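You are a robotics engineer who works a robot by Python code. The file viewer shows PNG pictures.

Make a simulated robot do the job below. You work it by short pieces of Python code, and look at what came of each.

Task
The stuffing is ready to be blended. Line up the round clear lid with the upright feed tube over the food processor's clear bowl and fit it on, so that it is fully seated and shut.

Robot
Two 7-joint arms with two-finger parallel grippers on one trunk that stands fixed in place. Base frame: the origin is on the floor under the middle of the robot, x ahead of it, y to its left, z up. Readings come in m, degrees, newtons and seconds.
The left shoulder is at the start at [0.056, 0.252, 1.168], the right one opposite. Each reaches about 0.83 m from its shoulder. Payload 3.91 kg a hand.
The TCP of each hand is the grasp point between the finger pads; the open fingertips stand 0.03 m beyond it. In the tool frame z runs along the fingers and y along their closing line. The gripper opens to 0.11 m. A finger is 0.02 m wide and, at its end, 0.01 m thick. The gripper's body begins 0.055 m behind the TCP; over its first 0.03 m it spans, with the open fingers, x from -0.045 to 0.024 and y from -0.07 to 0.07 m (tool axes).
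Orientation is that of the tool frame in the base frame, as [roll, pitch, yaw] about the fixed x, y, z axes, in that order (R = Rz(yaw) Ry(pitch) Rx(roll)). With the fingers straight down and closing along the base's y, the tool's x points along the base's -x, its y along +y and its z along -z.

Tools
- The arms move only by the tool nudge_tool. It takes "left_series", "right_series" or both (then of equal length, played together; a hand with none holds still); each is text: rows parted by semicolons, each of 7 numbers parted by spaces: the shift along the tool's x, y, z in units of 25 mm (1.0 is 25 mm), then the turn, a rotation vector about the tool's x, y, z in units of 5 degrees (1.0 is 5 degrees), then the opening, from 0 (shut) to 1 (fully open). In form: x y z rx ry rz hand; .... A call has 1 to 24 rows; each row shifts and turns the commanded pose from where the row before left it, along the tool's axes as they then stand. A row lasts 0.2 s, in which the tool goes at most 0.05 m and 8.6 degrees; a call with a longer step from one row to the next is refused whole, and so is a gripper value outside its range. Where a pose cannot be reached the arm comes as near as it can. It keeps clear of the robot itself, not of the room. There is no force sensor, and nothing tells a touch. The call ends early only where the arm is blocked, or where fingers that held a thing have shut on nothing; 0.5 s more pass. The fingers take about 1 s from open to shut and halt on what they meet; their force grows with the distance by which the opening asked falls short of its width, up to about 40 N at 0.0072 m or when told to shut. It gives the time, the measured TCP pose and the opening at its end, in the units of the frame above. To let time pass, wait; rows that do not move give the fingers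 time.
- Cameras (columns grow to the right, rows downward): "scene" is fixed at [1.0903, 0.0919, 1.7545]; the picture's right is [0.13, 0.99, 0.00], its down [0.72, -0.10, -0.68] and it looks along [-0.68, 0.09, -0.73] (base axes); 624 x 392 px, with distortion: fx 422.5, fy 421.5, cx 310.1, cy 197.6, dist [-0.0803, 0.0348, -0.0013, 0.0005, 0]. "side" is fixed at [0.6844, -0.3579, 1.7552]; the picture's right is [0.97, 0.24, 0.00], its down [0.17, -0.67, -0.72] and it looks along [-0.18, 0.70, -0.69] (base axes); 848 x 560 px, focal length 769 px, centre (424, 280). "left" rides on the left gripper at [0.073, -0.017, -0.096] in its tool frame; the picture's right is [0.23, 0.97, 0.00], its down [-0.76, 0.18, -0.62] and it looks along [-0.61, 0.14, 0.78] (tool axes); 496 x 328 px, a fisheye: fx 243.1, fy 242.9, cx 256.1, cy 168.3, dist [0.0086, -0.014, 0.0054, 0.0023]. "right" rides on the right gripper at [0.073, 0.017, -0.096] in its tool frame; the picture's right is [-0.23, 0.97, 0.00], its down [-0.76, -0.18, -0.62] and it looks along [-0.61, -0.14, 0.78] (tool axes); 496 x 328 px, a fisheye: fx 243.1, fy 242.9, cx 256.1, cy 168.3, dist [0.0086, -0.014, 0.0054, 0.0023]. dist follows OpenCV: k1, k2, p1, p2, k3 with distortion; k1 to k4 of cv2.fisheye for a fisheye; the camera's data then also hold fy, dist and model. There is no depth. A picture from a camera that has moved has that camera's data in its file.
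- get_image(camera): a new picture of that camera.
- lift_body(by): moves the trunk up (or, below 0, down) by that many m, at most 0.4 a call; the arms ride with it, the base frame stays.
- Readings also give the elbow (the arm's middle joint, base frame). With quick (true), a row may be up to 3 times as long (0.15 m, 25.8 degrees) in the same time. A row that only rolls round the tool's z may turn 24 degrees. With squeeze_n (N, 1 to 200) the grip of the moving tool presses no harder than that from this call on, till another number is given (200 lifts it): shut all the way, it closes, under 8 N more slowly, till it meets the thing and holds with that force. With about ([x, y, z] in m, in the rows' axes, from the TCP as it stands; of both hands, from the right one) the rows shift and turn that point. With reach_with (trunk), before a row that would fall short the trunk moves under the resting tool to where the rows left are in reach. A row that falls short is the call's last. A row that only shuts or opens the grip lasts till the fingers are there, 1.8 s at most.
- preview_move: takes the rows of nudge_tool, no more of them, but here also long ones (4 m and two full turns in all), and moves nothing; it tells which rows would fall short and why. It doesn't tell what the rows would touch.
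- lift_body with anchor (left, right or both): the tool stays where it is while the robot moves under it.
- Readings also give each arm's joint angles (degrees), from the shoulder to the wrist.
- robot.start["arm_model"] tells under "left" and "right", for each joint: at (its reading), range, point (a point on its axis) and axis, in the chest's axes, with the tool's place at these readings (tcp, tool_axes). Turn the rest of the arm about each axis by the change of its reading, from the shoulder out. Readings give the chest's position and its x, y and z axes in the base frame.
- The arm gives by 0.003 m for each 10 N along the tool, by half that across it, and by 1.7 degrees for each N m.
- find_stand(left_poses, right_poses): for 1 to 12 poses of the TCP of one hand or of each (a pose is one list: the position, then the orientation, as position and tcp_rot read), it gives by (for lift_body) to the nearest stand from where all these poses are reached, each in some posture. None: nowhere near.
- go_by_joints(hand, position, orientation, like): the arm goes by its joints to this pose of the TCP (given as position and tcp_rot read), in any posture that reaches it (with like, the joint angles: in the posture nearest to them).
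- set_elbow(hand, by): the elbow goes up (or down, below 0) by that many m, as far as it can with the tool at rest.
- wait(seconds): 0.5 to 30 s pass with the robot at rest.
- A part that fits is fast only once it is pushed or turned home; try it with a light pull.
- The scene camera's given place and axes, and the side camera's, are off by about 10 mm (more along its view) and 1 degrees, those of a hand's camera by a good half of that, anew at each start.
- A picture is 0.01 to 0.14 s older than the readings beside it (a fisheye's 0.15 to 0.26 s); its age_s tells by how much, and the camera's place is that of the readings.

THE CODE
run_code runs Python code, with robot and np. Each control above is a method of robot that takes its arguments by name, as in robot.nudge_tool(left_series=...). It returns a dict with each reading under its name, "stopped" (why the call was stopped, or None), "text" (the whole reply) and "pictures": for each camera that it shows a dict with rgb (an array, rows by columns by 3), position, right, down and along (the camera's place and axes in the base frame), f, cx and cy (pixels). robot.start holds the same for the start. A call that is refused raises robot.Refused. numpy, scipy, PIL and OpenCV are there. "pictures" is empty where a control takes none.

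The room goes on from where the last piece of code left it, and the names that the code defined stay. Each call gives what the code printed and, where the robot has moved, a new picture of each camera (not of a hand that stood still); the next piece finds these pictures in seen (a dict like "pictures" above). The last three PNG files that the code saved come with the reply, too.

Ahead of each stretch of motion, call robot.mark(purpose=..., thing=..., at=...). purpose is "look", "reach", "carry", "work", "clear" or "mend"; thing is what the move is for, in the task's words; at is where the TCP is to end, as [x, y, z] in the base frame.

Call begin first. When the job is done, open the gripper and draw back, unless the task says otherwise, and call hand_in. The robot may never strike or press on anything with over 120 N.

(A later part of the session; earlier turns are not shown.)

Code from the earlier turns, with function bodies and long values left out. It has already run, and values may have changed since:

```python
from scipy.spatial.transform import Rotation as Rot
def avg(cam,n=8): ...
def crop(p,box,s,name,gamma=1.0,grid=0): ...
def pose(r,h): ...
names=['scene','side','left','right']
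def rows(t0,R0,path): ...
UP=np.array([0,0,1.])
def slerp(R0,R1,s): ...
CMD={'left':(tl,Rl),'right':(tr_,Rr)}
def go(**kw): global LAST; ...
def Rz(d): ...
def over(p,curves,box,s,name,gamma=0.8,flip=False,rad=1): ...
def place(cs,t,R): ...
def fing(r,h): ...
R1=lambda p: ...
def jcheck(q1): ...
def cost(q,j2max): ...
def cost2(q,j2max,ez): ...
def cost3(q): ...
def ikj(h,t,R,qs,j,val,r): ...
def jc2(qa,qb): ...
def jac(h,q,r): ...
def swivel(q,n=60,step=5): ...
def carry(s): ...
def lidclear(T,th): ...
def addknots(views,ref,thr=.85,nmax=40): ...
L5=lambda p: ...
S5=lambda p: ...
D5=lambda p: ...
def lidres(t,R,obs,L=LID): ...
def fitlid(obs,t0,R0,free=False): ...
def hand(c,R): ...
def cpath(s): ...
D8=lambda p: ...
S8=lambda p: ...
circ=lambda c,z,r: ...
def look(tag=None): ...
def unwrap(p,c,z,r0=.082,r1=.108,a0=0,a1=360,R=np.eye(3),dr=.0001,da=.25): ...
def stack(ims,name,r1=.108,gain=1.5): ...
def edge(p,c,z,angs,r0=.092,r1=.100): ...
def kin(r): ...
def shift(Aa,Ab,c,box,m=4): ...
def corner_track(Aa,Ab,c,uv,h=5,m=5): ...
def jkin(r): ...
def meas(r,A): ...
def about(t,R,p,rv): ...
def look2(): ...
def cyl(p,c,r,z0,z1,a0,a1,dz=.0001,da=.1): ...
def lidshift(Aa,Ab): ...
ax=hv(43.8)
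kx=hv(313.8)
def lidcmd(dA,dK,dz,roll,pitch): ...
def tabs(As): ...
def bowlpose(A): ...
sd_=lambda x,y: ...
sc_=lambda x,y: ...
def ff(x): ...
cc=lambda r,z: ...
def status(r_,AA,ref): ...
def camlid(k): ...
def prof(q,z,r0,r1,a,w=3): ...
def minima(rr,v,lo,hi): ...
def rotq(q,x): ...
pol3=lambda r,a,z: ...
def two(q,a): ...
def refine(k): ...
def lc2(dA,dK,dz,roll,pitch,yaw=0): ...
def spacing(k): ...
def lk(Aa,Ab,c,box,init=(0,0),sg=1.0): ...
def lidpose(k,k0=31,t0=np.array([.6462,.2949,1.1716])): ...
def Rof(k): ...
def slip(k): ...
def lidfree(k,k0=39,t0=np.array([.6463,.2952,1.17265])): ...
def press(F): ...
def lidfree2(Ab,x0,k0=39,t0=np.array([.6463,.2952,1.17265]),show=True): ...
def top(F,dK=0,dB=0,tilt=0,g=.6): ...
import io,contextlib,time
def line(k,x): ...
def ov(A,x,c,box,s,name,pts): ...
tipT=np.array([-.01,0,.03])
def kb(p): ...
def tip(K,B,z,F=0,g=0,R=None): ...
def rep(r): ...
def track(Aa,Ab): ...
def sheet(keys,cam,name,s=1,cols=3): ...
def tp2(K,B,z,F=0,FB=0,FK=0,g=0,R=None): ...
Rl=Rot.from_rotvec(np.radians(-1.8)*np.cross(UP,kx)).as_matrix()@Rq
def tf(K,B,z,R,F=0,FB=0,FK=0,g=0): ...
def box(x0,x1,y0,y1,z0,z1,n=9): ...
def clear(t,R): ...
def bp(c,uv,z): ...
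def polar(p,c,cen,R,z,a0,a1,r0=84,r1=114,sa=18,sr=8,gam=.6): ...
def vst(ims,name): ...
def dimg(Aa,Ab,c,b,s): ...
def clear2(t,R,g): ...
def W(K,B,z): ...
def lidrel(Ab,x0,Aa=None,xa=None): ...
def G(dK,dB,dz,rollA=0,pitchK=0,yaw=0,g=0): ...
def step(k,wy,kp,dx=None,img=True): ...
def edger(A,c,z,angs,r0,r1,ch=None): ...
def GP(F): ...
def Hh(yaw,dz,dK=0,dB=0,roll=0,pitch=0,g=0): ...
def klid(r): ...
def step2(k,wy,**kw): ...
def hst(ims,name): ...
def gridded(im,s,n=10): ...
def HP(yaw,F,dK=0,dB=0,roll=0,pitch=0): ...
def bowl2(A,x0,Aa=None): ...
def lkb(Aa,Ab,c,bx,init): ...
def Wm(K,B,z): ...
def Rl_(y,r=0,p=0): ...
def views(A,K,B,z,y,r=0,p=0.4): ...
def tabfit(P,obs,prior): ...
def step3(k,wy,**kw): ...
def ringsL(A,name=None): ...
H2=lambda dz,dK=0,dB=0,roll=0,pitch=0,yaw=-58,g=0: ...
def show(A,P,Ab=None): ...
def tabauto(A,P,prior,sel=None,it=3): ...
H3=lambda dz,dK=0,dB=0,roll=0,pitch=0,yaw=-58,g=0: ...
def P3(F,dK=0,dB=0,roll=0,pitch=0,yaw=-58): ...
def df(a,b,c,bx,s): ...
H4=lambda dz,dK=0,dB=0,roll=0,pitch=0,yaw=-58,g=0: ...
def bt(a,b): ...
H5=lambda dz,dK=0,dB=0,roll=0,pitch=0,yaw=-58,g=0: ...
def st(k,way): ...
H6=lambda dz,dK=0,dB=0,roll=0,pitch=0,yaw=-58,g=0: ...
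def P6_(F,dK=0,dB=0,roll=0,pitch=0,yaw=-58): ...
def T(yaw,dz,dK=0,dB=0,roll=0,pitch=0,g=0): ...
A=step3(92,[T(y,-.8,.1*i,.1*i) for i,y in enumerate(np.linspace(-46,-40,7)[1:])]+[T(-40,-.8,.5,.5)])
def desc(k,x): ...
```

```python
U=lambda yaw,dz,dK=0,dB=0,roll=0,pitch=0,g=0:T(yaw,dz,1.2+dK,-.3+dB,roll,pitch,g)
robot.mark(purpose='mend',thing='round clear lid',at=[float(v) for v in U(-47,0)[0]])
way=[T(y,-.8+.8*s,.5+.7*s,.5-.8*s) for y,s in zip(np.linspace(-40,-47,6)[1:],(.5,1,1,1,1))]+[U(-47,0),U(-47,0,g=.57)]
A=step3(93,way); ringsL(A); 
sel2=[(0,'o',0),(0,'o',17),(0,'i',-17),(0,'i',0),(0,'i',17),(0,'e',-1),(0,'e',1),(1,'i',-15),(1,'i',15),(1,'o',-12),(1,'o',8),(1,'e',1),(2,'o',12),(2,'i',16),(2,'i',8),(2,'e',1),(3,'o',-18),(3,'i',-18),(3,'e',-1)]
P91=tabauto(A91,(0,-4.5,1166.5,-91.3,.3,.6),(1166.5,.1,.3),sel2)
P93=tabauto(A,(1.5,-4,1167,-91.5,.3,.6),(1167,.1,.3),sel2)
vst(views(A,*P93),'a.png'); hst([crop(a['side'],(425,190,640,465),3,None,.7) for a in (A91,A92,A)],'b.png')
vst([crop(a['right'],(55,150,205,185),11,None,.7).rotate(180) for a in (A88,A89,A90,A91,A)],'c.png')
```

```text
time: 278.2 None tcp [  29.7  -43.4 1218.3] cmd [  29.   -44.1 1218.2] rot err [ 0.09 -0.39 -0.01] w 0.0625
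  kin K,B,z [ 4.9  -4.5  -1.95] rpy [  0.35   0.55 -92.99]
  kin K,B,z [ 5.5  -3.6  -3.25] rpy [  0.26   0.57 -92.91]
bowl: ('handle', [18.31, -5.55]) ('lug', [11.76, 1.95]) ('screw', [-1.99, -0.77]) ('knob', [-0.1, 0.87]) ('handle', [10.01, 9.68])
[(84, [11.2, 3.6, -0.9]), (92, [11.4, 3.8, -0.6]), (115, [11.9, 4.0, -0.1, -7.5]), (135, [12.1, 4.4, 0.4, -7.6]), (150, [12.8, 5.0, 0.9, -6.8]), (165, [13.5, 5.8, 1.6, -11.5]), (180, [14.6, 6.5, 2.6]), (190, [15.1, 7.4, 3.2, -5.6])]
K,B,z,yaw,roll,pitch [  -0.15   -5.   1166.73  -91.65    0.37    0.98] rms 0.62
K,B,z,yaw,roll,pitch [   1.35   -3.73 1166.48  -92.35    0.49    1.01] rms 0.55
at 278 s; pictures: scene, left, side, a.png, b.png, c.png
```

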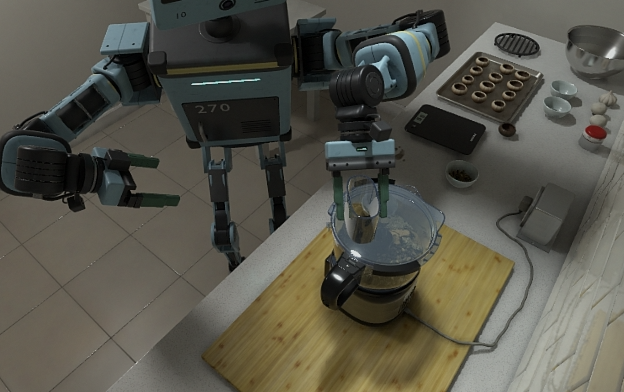

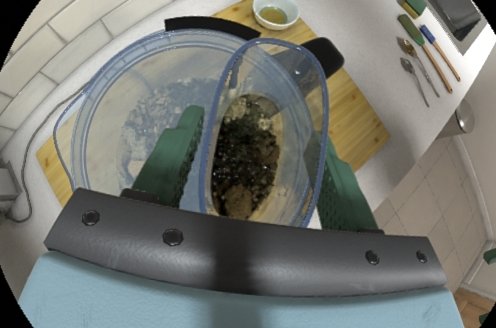

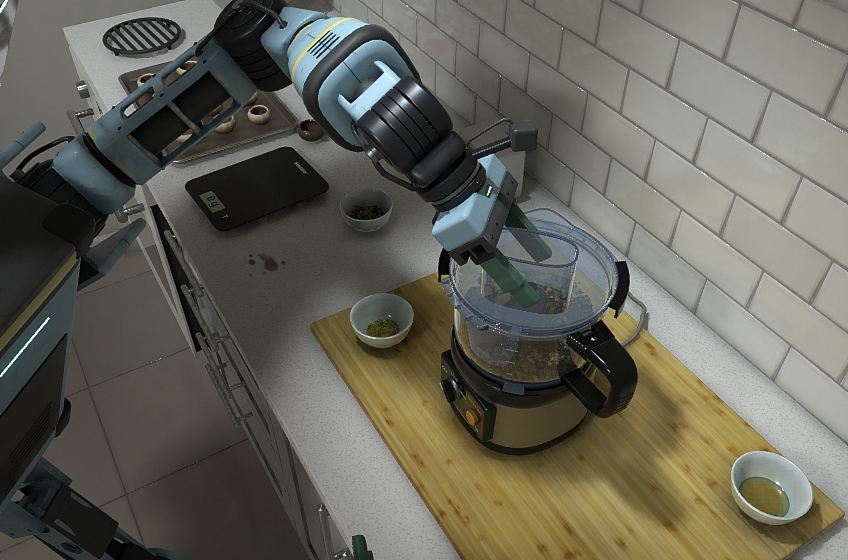

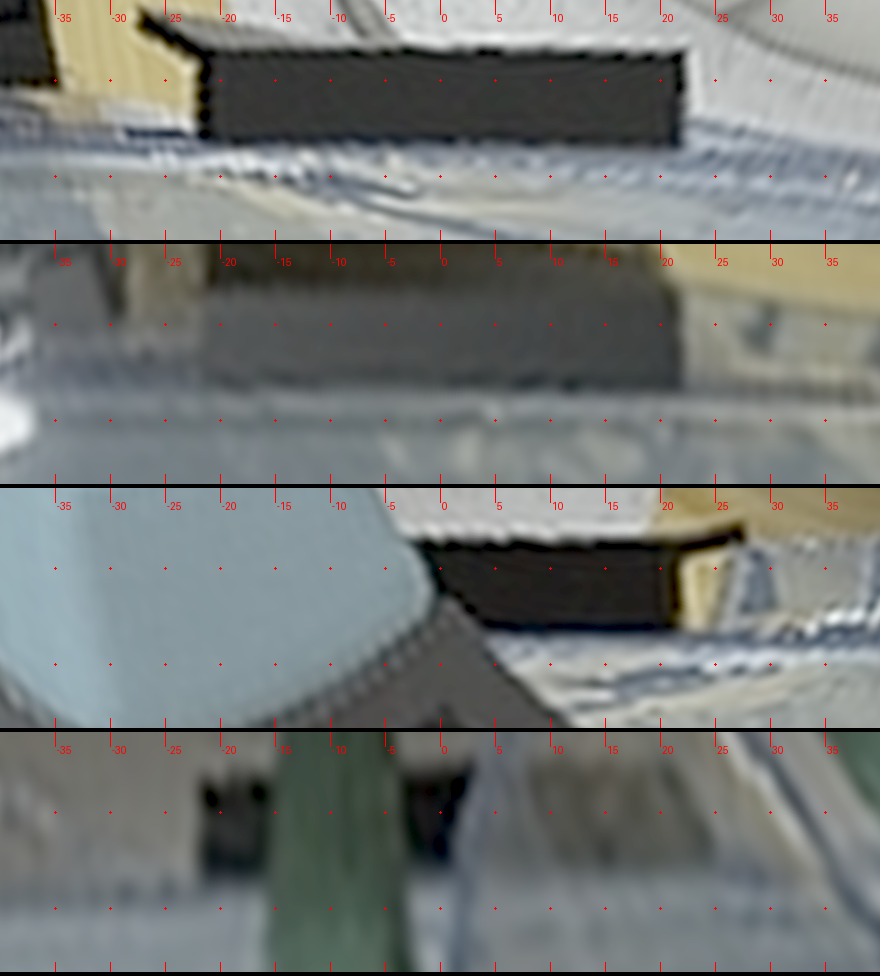

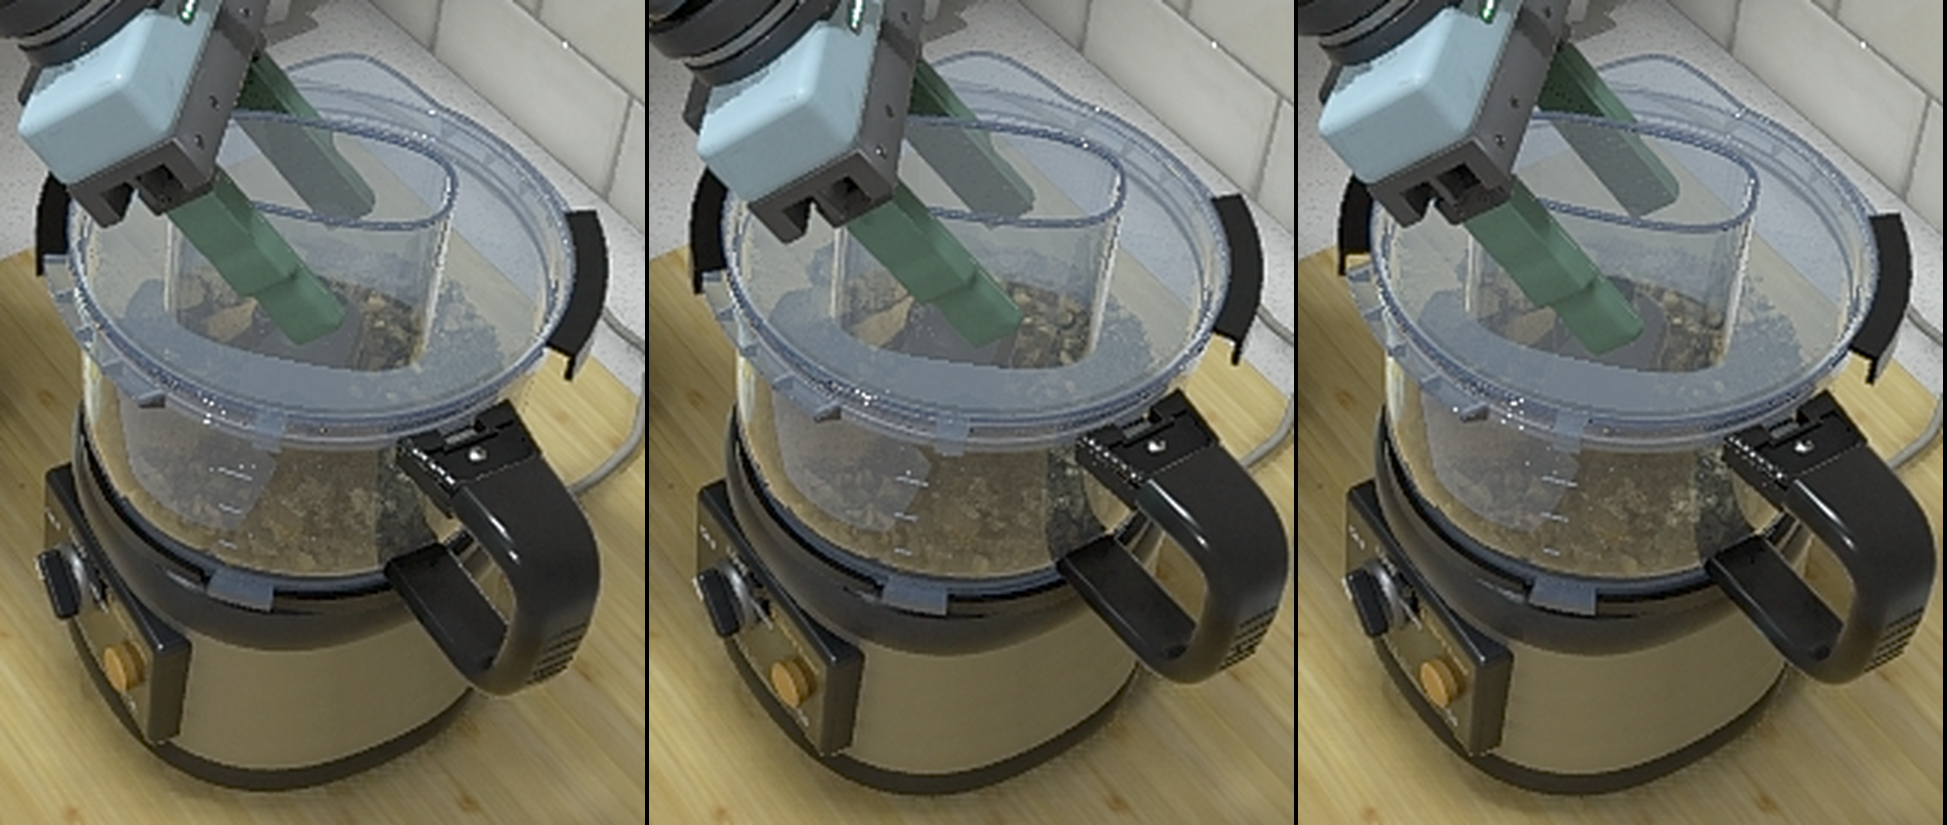

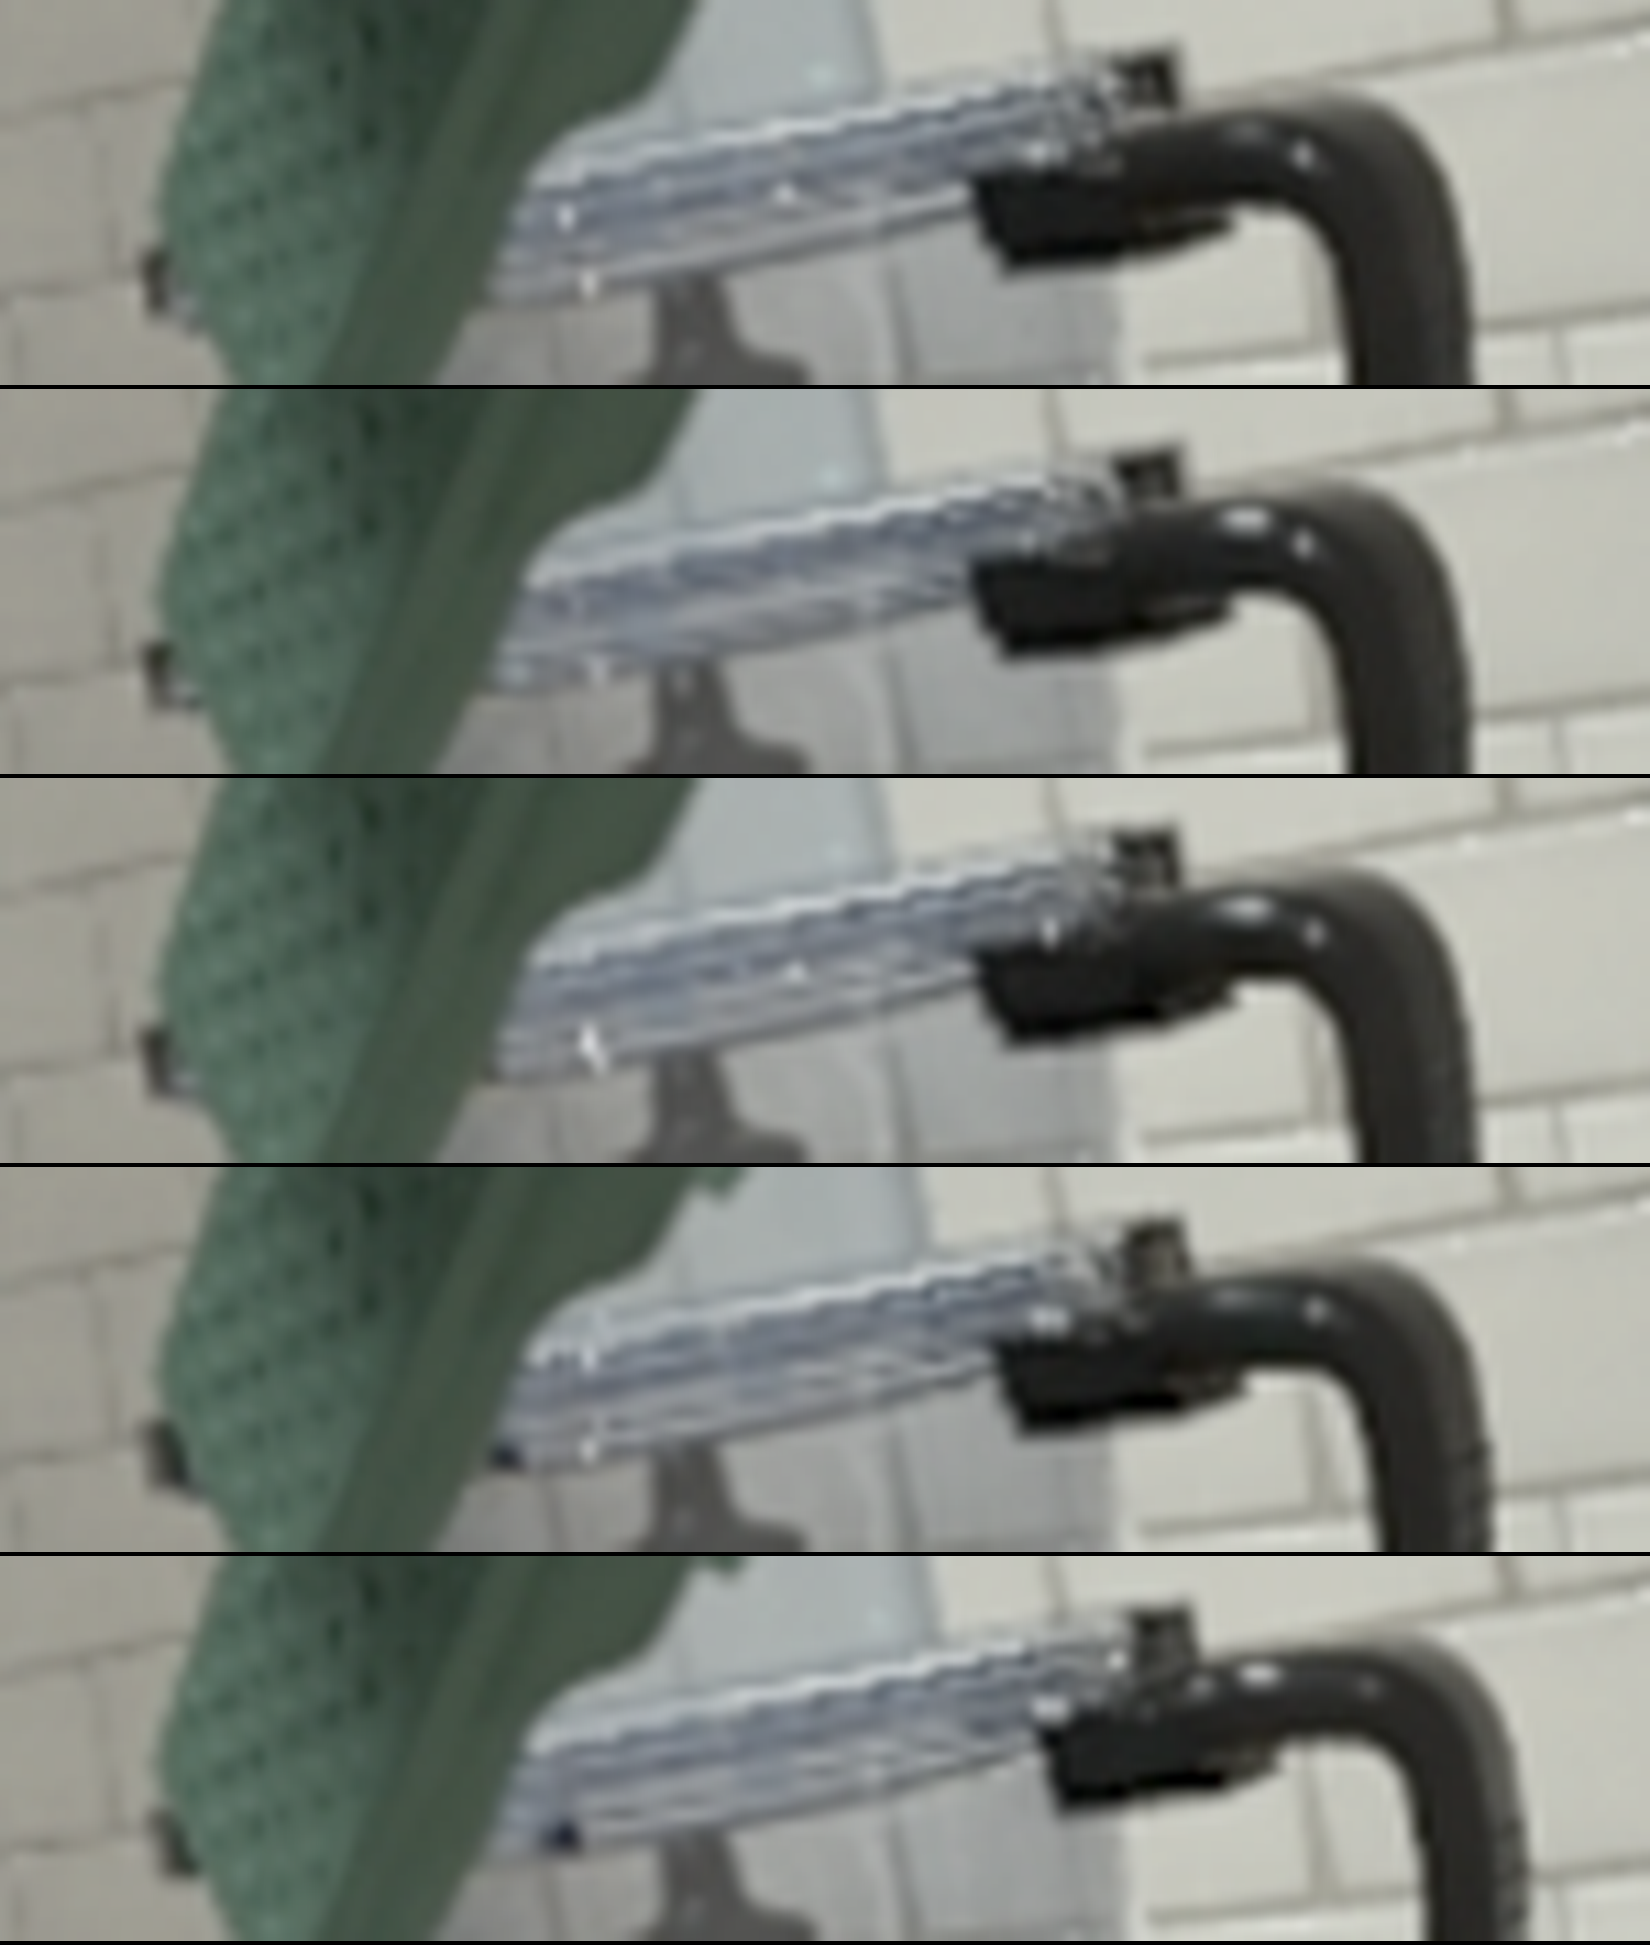

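```python
t,R=pose(r93,'left'); Rl93=Rl_(P93[3]); c93=Wm(*P93[:3]); print('tcp in lid',Rl93.T@(t*1000-c93)); print(np.round(Rl93.T@R,3)); print(np.round(Rl_(-46.2).T@Rl,3))
for k in (55,56,57,58,61): 
    t,R=pose(globals()['r%d'%k],'left'); print(k,kb(t),np.round(Rl_(-46.2).T@R[:,2],2),np.round(Rl_(-46.2).T@R[:,1],2))
```

```text
tcp in lid [48.2738 -7.0669 51.8164]
[[ 0.001  1.     0.001]
 [ 0.748 -0.001  0.664]
 [ 0.664  0.    -0.748]]
[[-0.006  1.    -0.005]
 [ 0.768  0.008  0.64 ]
 [ 0.64   0.    -0.768]]
55 [  45.8  -21.1 1202.2] [-0.01  0.64 -0.77] [ 1.    0.01 -0.01]
56 [  34.8  -78.1 1202.6] [-0.02  0.65 -0.76] [ 1.    0.01 -0.02]
57 [  34.7  -78.3 1202.1] [-0.02  0.66 -0.75] [ 1.    0.01 -0.01]
58 [  34.9  -78.2 1202.2] [-0.01  0.66 -0.75] [ 1.    0.01 -0.01]
61 [ -11.9   66.9 1198.1] [ 0.56  0.33 -0.76] [ 0.51 -0.86 -0.  ]
at 278 s; pictures: none, as the robot has not moved
```

```python
def clear3(t,R,g,P=None):
    P=P93 if P is None else P; w=g*55
    Bd=np.r_[box(-45,24,-70,70,-85,-55,14),box(-48,48,-60,60,-200,-85),box(50,95,-40,5,-118,-75),box(-12,12,w,w+16,-55,12,7),box(-10,10,w,w+10,12,30,4),box(-12,12,-w-16,-w,-55,12,7),box(-10,10,-w-10,-w,12,30,4)]
    K,B,z=(((t+Bd@R.T)*1000-Wm(*P[:3]))@Rl_(P[3])).T
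    dx=np.maximum(abs(K-45)-11,0); dy=np.maximum(abs(B-1.5)-33,0); dh=np.hypot(dx,dy)-15; dz=z-72
    return round(float(np.where((dh<0)&(dz<0),np.maximum(dh,dz),np.hypot(np.maximum(dh,0),np.maximum(dz,0))).min()),1)
print(tipT)
t0_,R0_=CMD['left']; ly=Rl93[:,1]; lx=Rl93[:,0]
RC=Rot.from_rotvec(np.radians(-8)*ly).as_matrix()@R0_
# the arm's own readings put the lid's top centre at about K 4.6, B -4.4, z 1169.6
cK,cB=4.6-3*(ly@kx),-4.4-3*(ly@ax); zt=1169.6+1.3
PC=lambda dz,F=0:tf(cK,cB,zt+dz,RC,F)
up=t0_+(UP*60-ly*22)/1000; tC=PC(6)[0]; up2=tC+(UP*72-ly*10)/1000
way=[(t0_+(up-t0_)*s,R0_,.6) for s in (.12,.4,.72,.95)]
way+=[(up+(up2-up)*s+UP*.005*np.sin(np.pi*s),slerp(R0_,RC,s),g) for s,g in((.12,.45),(.4,.3),(.72,.15),(.95,0))]
way+=[(up2+(tC-up2)*s-lx*.004*np.sin(np.pi*s),RC,0) for s in (.03,.12,.35,.62,.85,1)]
for i,w in enumerate(way): print(np.round(Rl93.T@(w[0]*1000-c93),1),w[2],clear3(*w),clear3(w[0],w[1],way[max(i-2,0)][2]))
print(clear3(*PC(0)),clear3(*PC(-2)))
print(robot.preview_move(left_series=rows(*CMD['left'],way+[PC(0,65)]))['text'])
```

```text
[-0.01  0.    0.03]
[ 48.3 -10.7  58.9] 0.6 3.7 3.7
[ 48.3 -16.8  75.7] 0.6 3.7 3.7
[ 48.3 -23.9  94.9] 0.6 3.7 3.7
[ 48.3 -28.9 108.7] 0.6 8.4 8.4
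[ 42.3 -29.2 113.5] 0.45 11.9 13.9
[ 28.4 -27.4 116.3] 0.3 15.2 17.1
[ 12.5 -25.2 115.3] 0.15 15.1 16.8
[  1.1 -23.7 112.1] 0 13.2 13.4
[ -1.8 -23.1 109.1] 0 11.8 10.5
[ -2.9 -22.2 102.6] 0 8.5 8.5
[ -5.  -19.9  86.1] 0 5.7 5.7
[ -5.1 -17.2  66.6] 0 5.9 5.9
[ -3.2 -14.9  50.1] 0 4.0 4.0
[ -1.4 -13.4  39.3] 0 2.2 2.2
2.2 2.2
every row is in reach
at 278 s; pictures: scene, side
```

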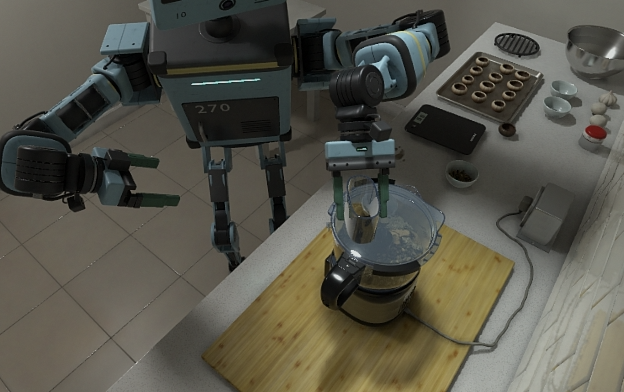

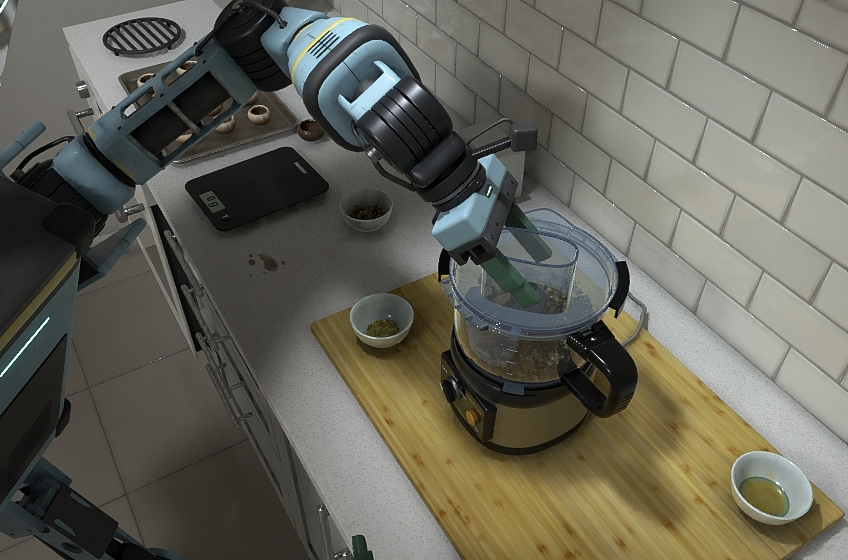

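```python
robot.mark(purpose='reach',thing='round clear lid',at=[float(v) for v in tC])
def step4(k,wy,**kw):
    g=globals()
    with contextlib.redirect_stdout(io.StringIO()): r=go(left=wy,**kw)
    g['r%d'%k]=r; t,R=pose(r,'left'); print(r['text'].split('\n')[0],r['stopped'],'tcp',kb(t),'cmd',kb(CMD['left'][0]),'rot err',np.round(np.degrees(Rot.from_matrix(R@CMD['left'][1].T).as_rotvec()),2),'w',r['left_gripper_width'])
    A={c:avg(c,3 if c=='right' else 1) for c in names}; g['A%d'%k]=A; return A
A=step4(94,way+[way[-1]])
LB=(('tabB top','side',(608,254,630,270)),('tabB low','side',(604,300,624,320)),('beak','side',(526,203,566,216)),('tabA','side',(433,268,448,284)),('tabB','scene',(376,264,392,278)),('tabB2','scene',(414,256,430,272)),('beak','scene',(432,202,450,228)))
BB=(('handle','side',(590,392,640,422)),('lug','side',(500,376,528,396)),('dial','side',(440,372,468,406)),('handle','scene',(318,285,345,314)))
def tr(a,b):
    print('lid',*[(m,np.round(lkb(a,b,c,bx,(0,0)),2).tolist()) for m,c,bx in LB]); print('bowl',*[(m,np.round(lkb(a,b,c,bx,(0,0)),2).tolist()) for m,c,bx in BB])
tr(A93,A)
hst([df(A93,A,'side',(425,170,640,445),3),crop(A['side'],(425,170,640,445),3,None,.7),crop(A['scene'],(300,130,461,336),4,None,.7)],'b.png')
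```

```text
time: 281.5 None tcp [  -9.6  -12.9 1204.3] cmd [  -9.2  -12.  1205.8] rot err [ 0.19 -0.17  0.09] w 0.0
lid ('tabB top', [-0.03, -0.01]) ('tabB low', [-0.0, -0.0]) ('beak', [0.07, 0.02]) ('tabA', [0.19, 0.08]) ('tabB', [-0.05, -0.06]) ('tabB2', [-0.11, 0.14]) ('beak', [3.48, -0.64])
bowl ('handle', [0.05, 0.0]) ('lug', [0.13, 0.28]) ('dial', [0.05, 0.27]) ('handle', [-0.06, -0.04])
at 281 s; pictures: scene, left, side, b.png
```

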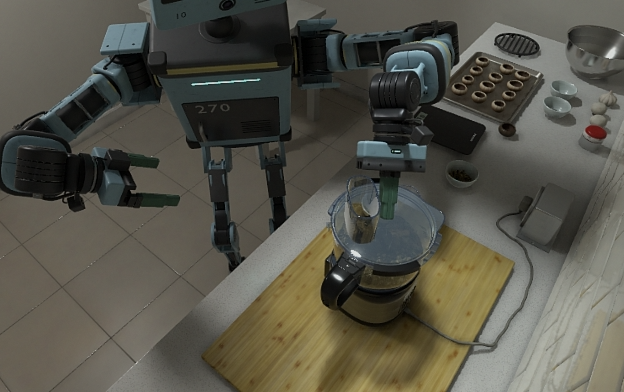

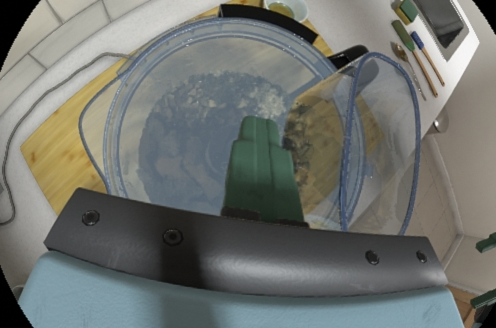

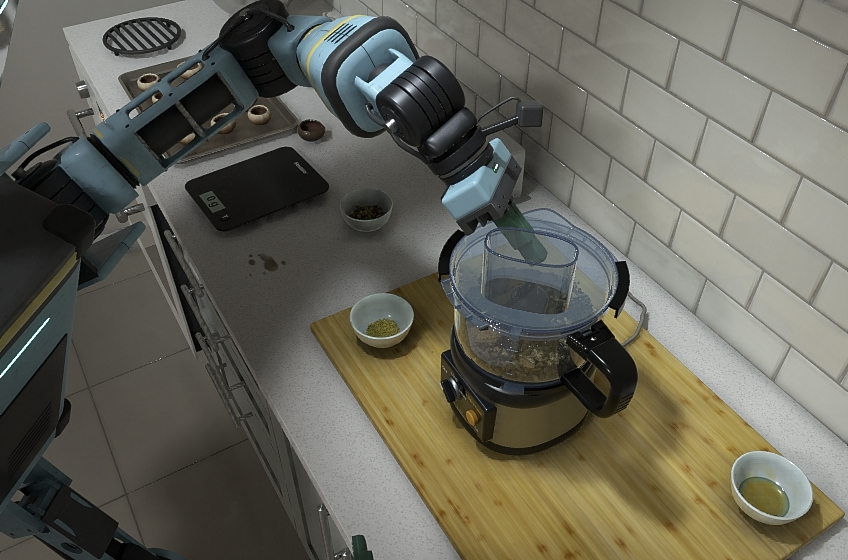

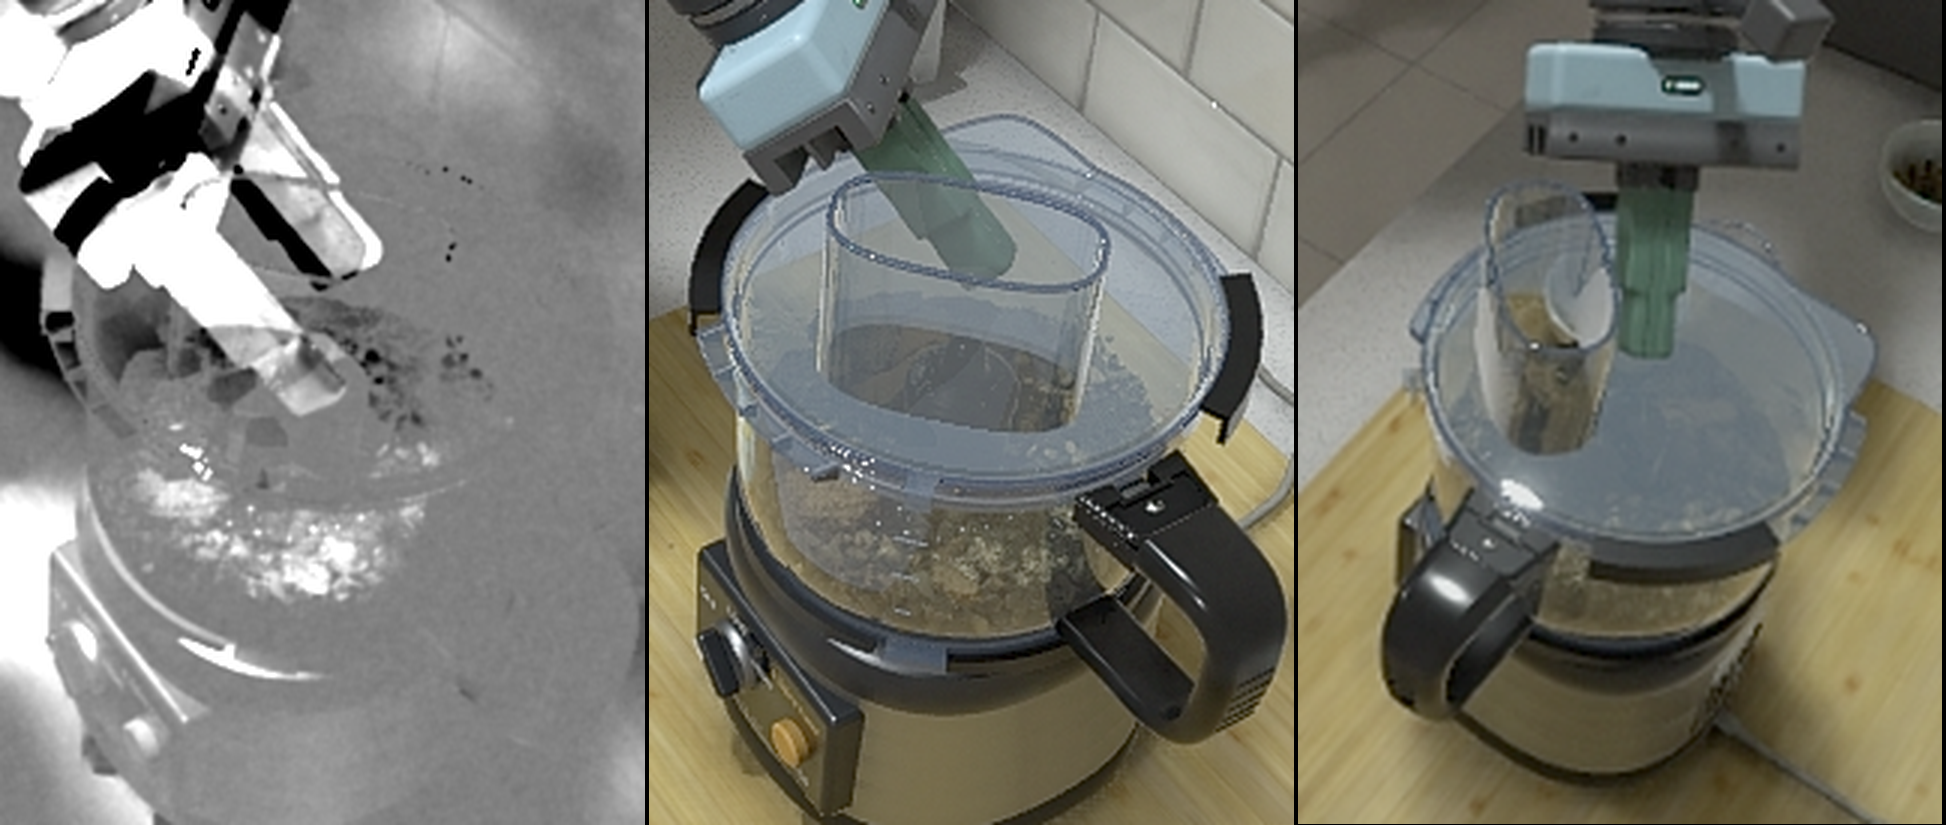

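```python
cK+=2*(lx@kx); cB+=2*(lx@ax)
robot.mark(purpose='work',thing='round clear lid',at=[float(v) for v in PC(-2,55)[0]])
A=step4(95,[PC(2),PC(-1,8),PC(-2,22),PC(-2,38),PC(-2,50),PC(-2,55),PC(-2,55),PC(-2,55)])
tr(A94,A)
P94=tabauto(A94,P93,(1166.5,.1,.3),sel2);P95=tabauto(A,P93,(1165,.1,.3),sel2)
hst([df(A94,A,'side',(425,170,640,445),3),crop(A['side'],(425,170,640,445),3,None,.7),df(A94,A,'scene',(300,130,461,336),4)],'b.png')
vst([crop(a['right'],(55,150,205,185),11,None,.7).rotate(180) for a in (A94,A)],'c.png')
```

```text
time: 283.1 None tcp [  -7.5  -13.6 1198.3] cmd [  -5.   -11.4 1184.7] rot err [-0.09 -1.4   0.06] w 0.0
lid ('tabB top', [-0.16, 0.53]) ('tabB low', [-0.2, 0.49]) ('beak', [-0.0, 0.63]) ('tabA', [0.1, 0.29]) ('tabB', [-0.14, 0.3]) ('tabB2', [0.07, 0.22]) ('beak', [-0.16, 0.44])
bowl ('handle', [-0.0, 0.04]) ('lug', [0.03, 0.02]) ('dial', [-0.0, -0.0]) ('handle', [-0.0, -0.02])
K,B,z,yaw,roll,pitch [   1.44   -3.72 1166.02  -92.34    0.84    0.48] rms 0.77
K,B,z,yaw,roll,pitch [  -0.25   -2.39 1164.38  -93.28    0.87    1.62] rms 0.62
at 283 s; pictures: scene, left, side, b.png, c.png
```

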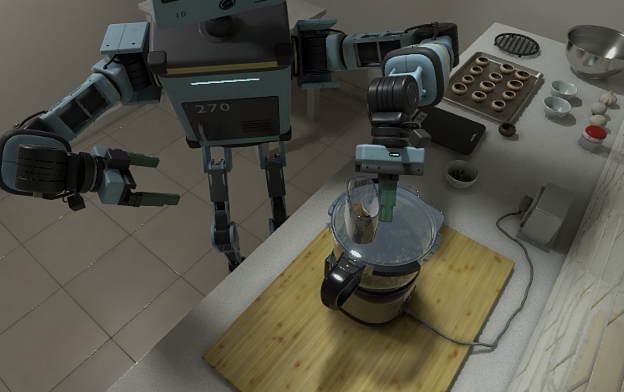

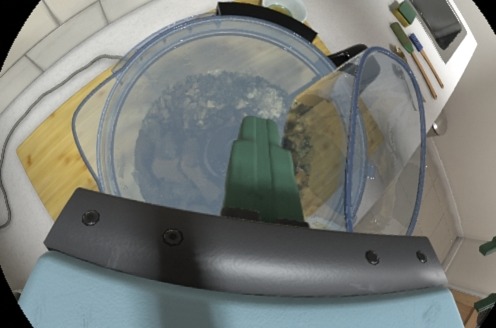

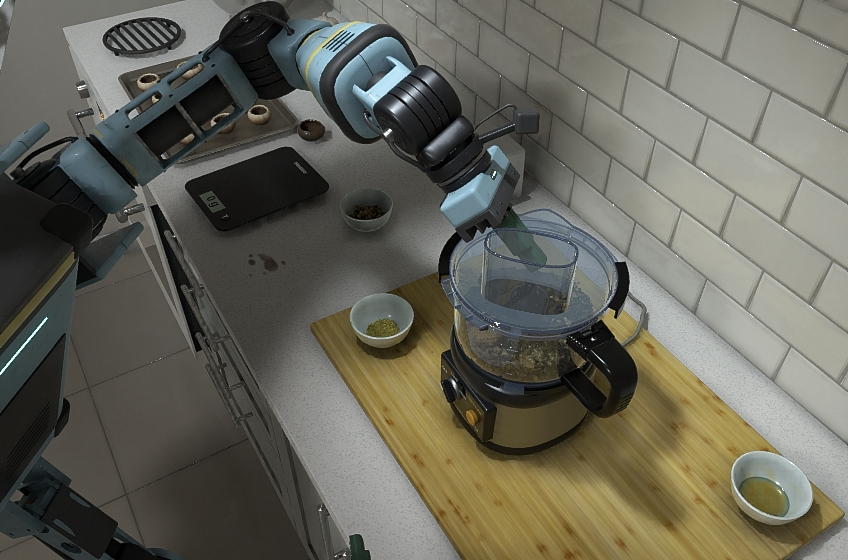

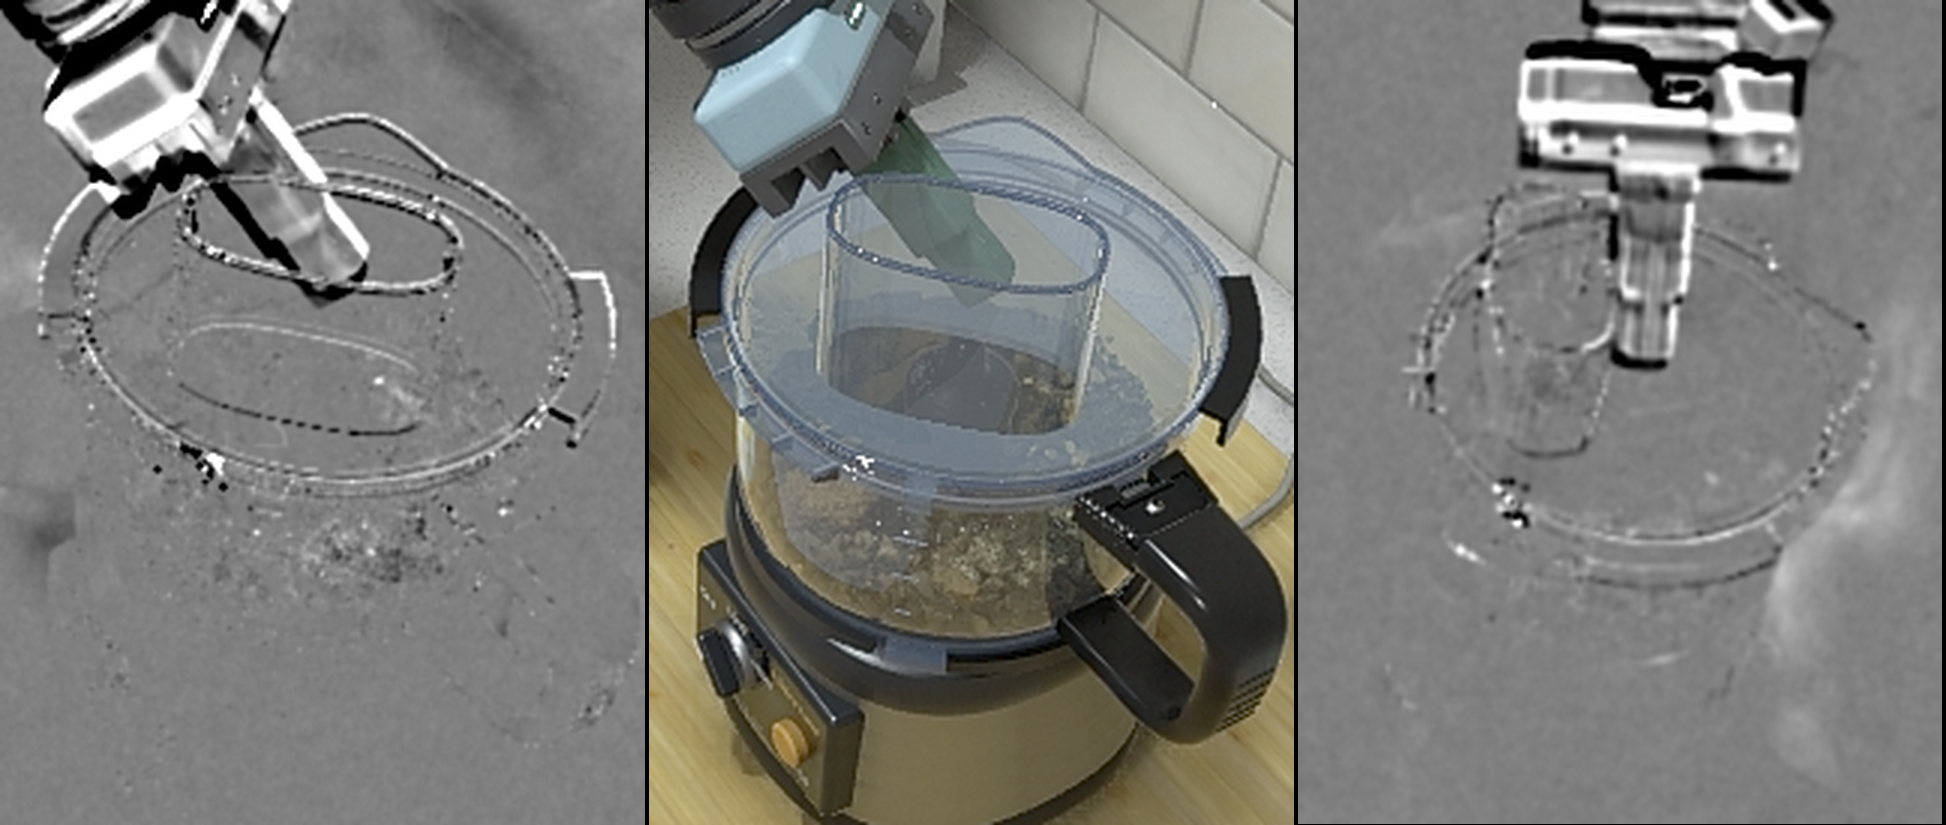

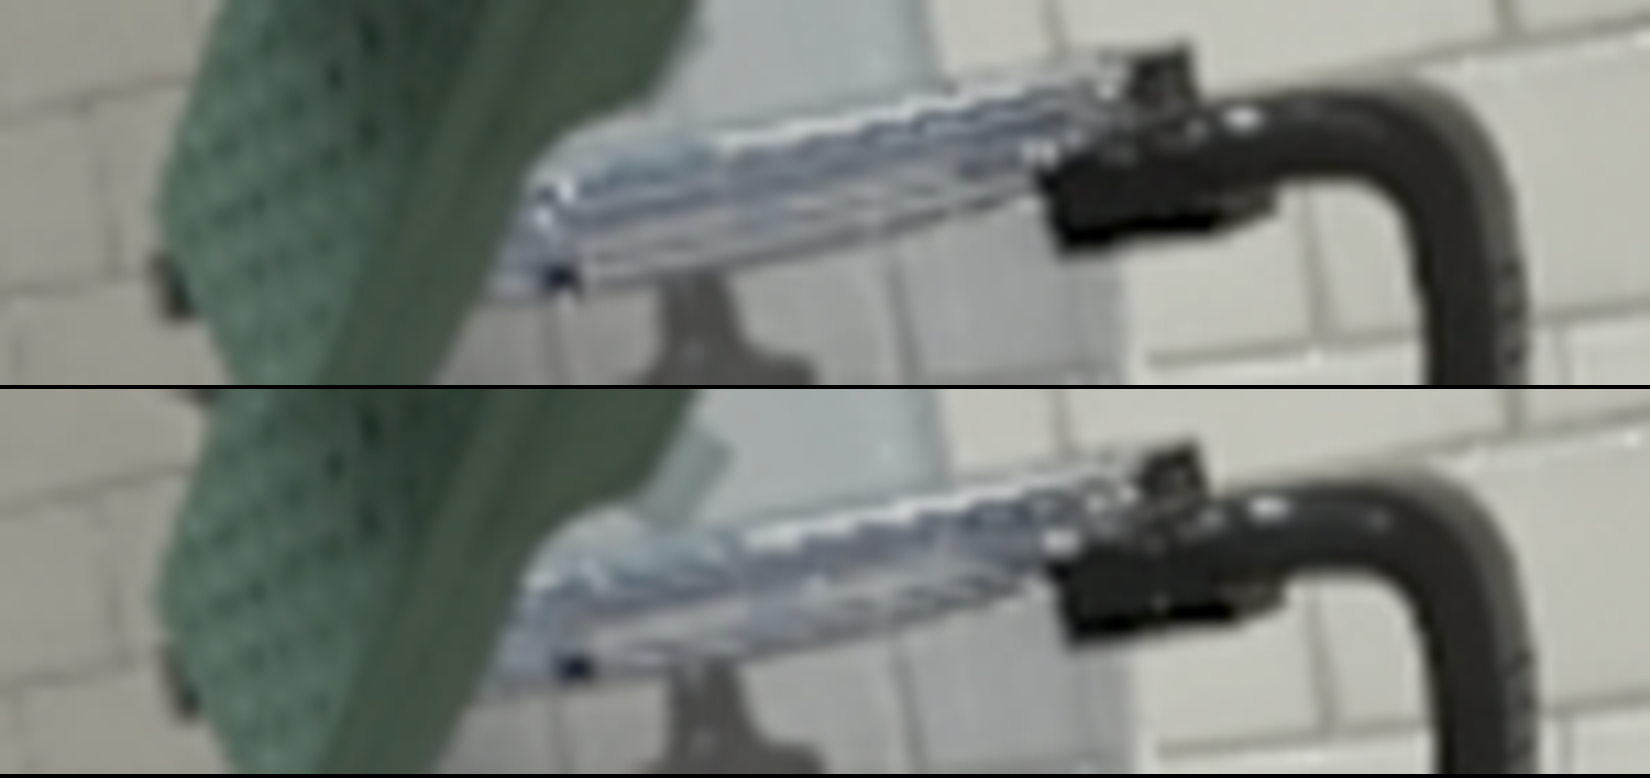

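```python
robot.mark(purpose='clear',thing='round clear lid',at=[float(v) for v in PC(8)[0]])
A=step4(96,[PC(-2,38),PC(-2,20),PC(-1,5),PC(3),PC(8),PC(8)])
tr(A94,A)
hst([df(A94,A,'side',(425,170,640,445),3),df(A95,A,'side',(425,170,640,445),3),df(A94,A,'scene',(300,130,461,336),4)],'b.png')
```

```text
time: 284.6 None tcp [  -7.9  -14.  1208.1] cmd [  -7.9  -13.4 1207.8] rot err [ 0.03 -0.08 -0.04] w 0.0
lid ('tabB top', [-0.16, 0.52]) ('tabB low', [-0.19, 0.48]) ('beak', [0.02, 0.63]) ('tabA', [0.0, 0.26]) ('tabB', [-0.16, 0.27]) ('tabB2', [0.03, 0.3]) ('beak', [0.02, 0.52])
bowl ('handle', [0.02, 0.05]) ('lug', [0.04, 0.02]) ('dial', [0.0, 0.0]) ('handle', [-0.01, -0.01])
at 285 s; pictures: scene, left, side, b.png
```

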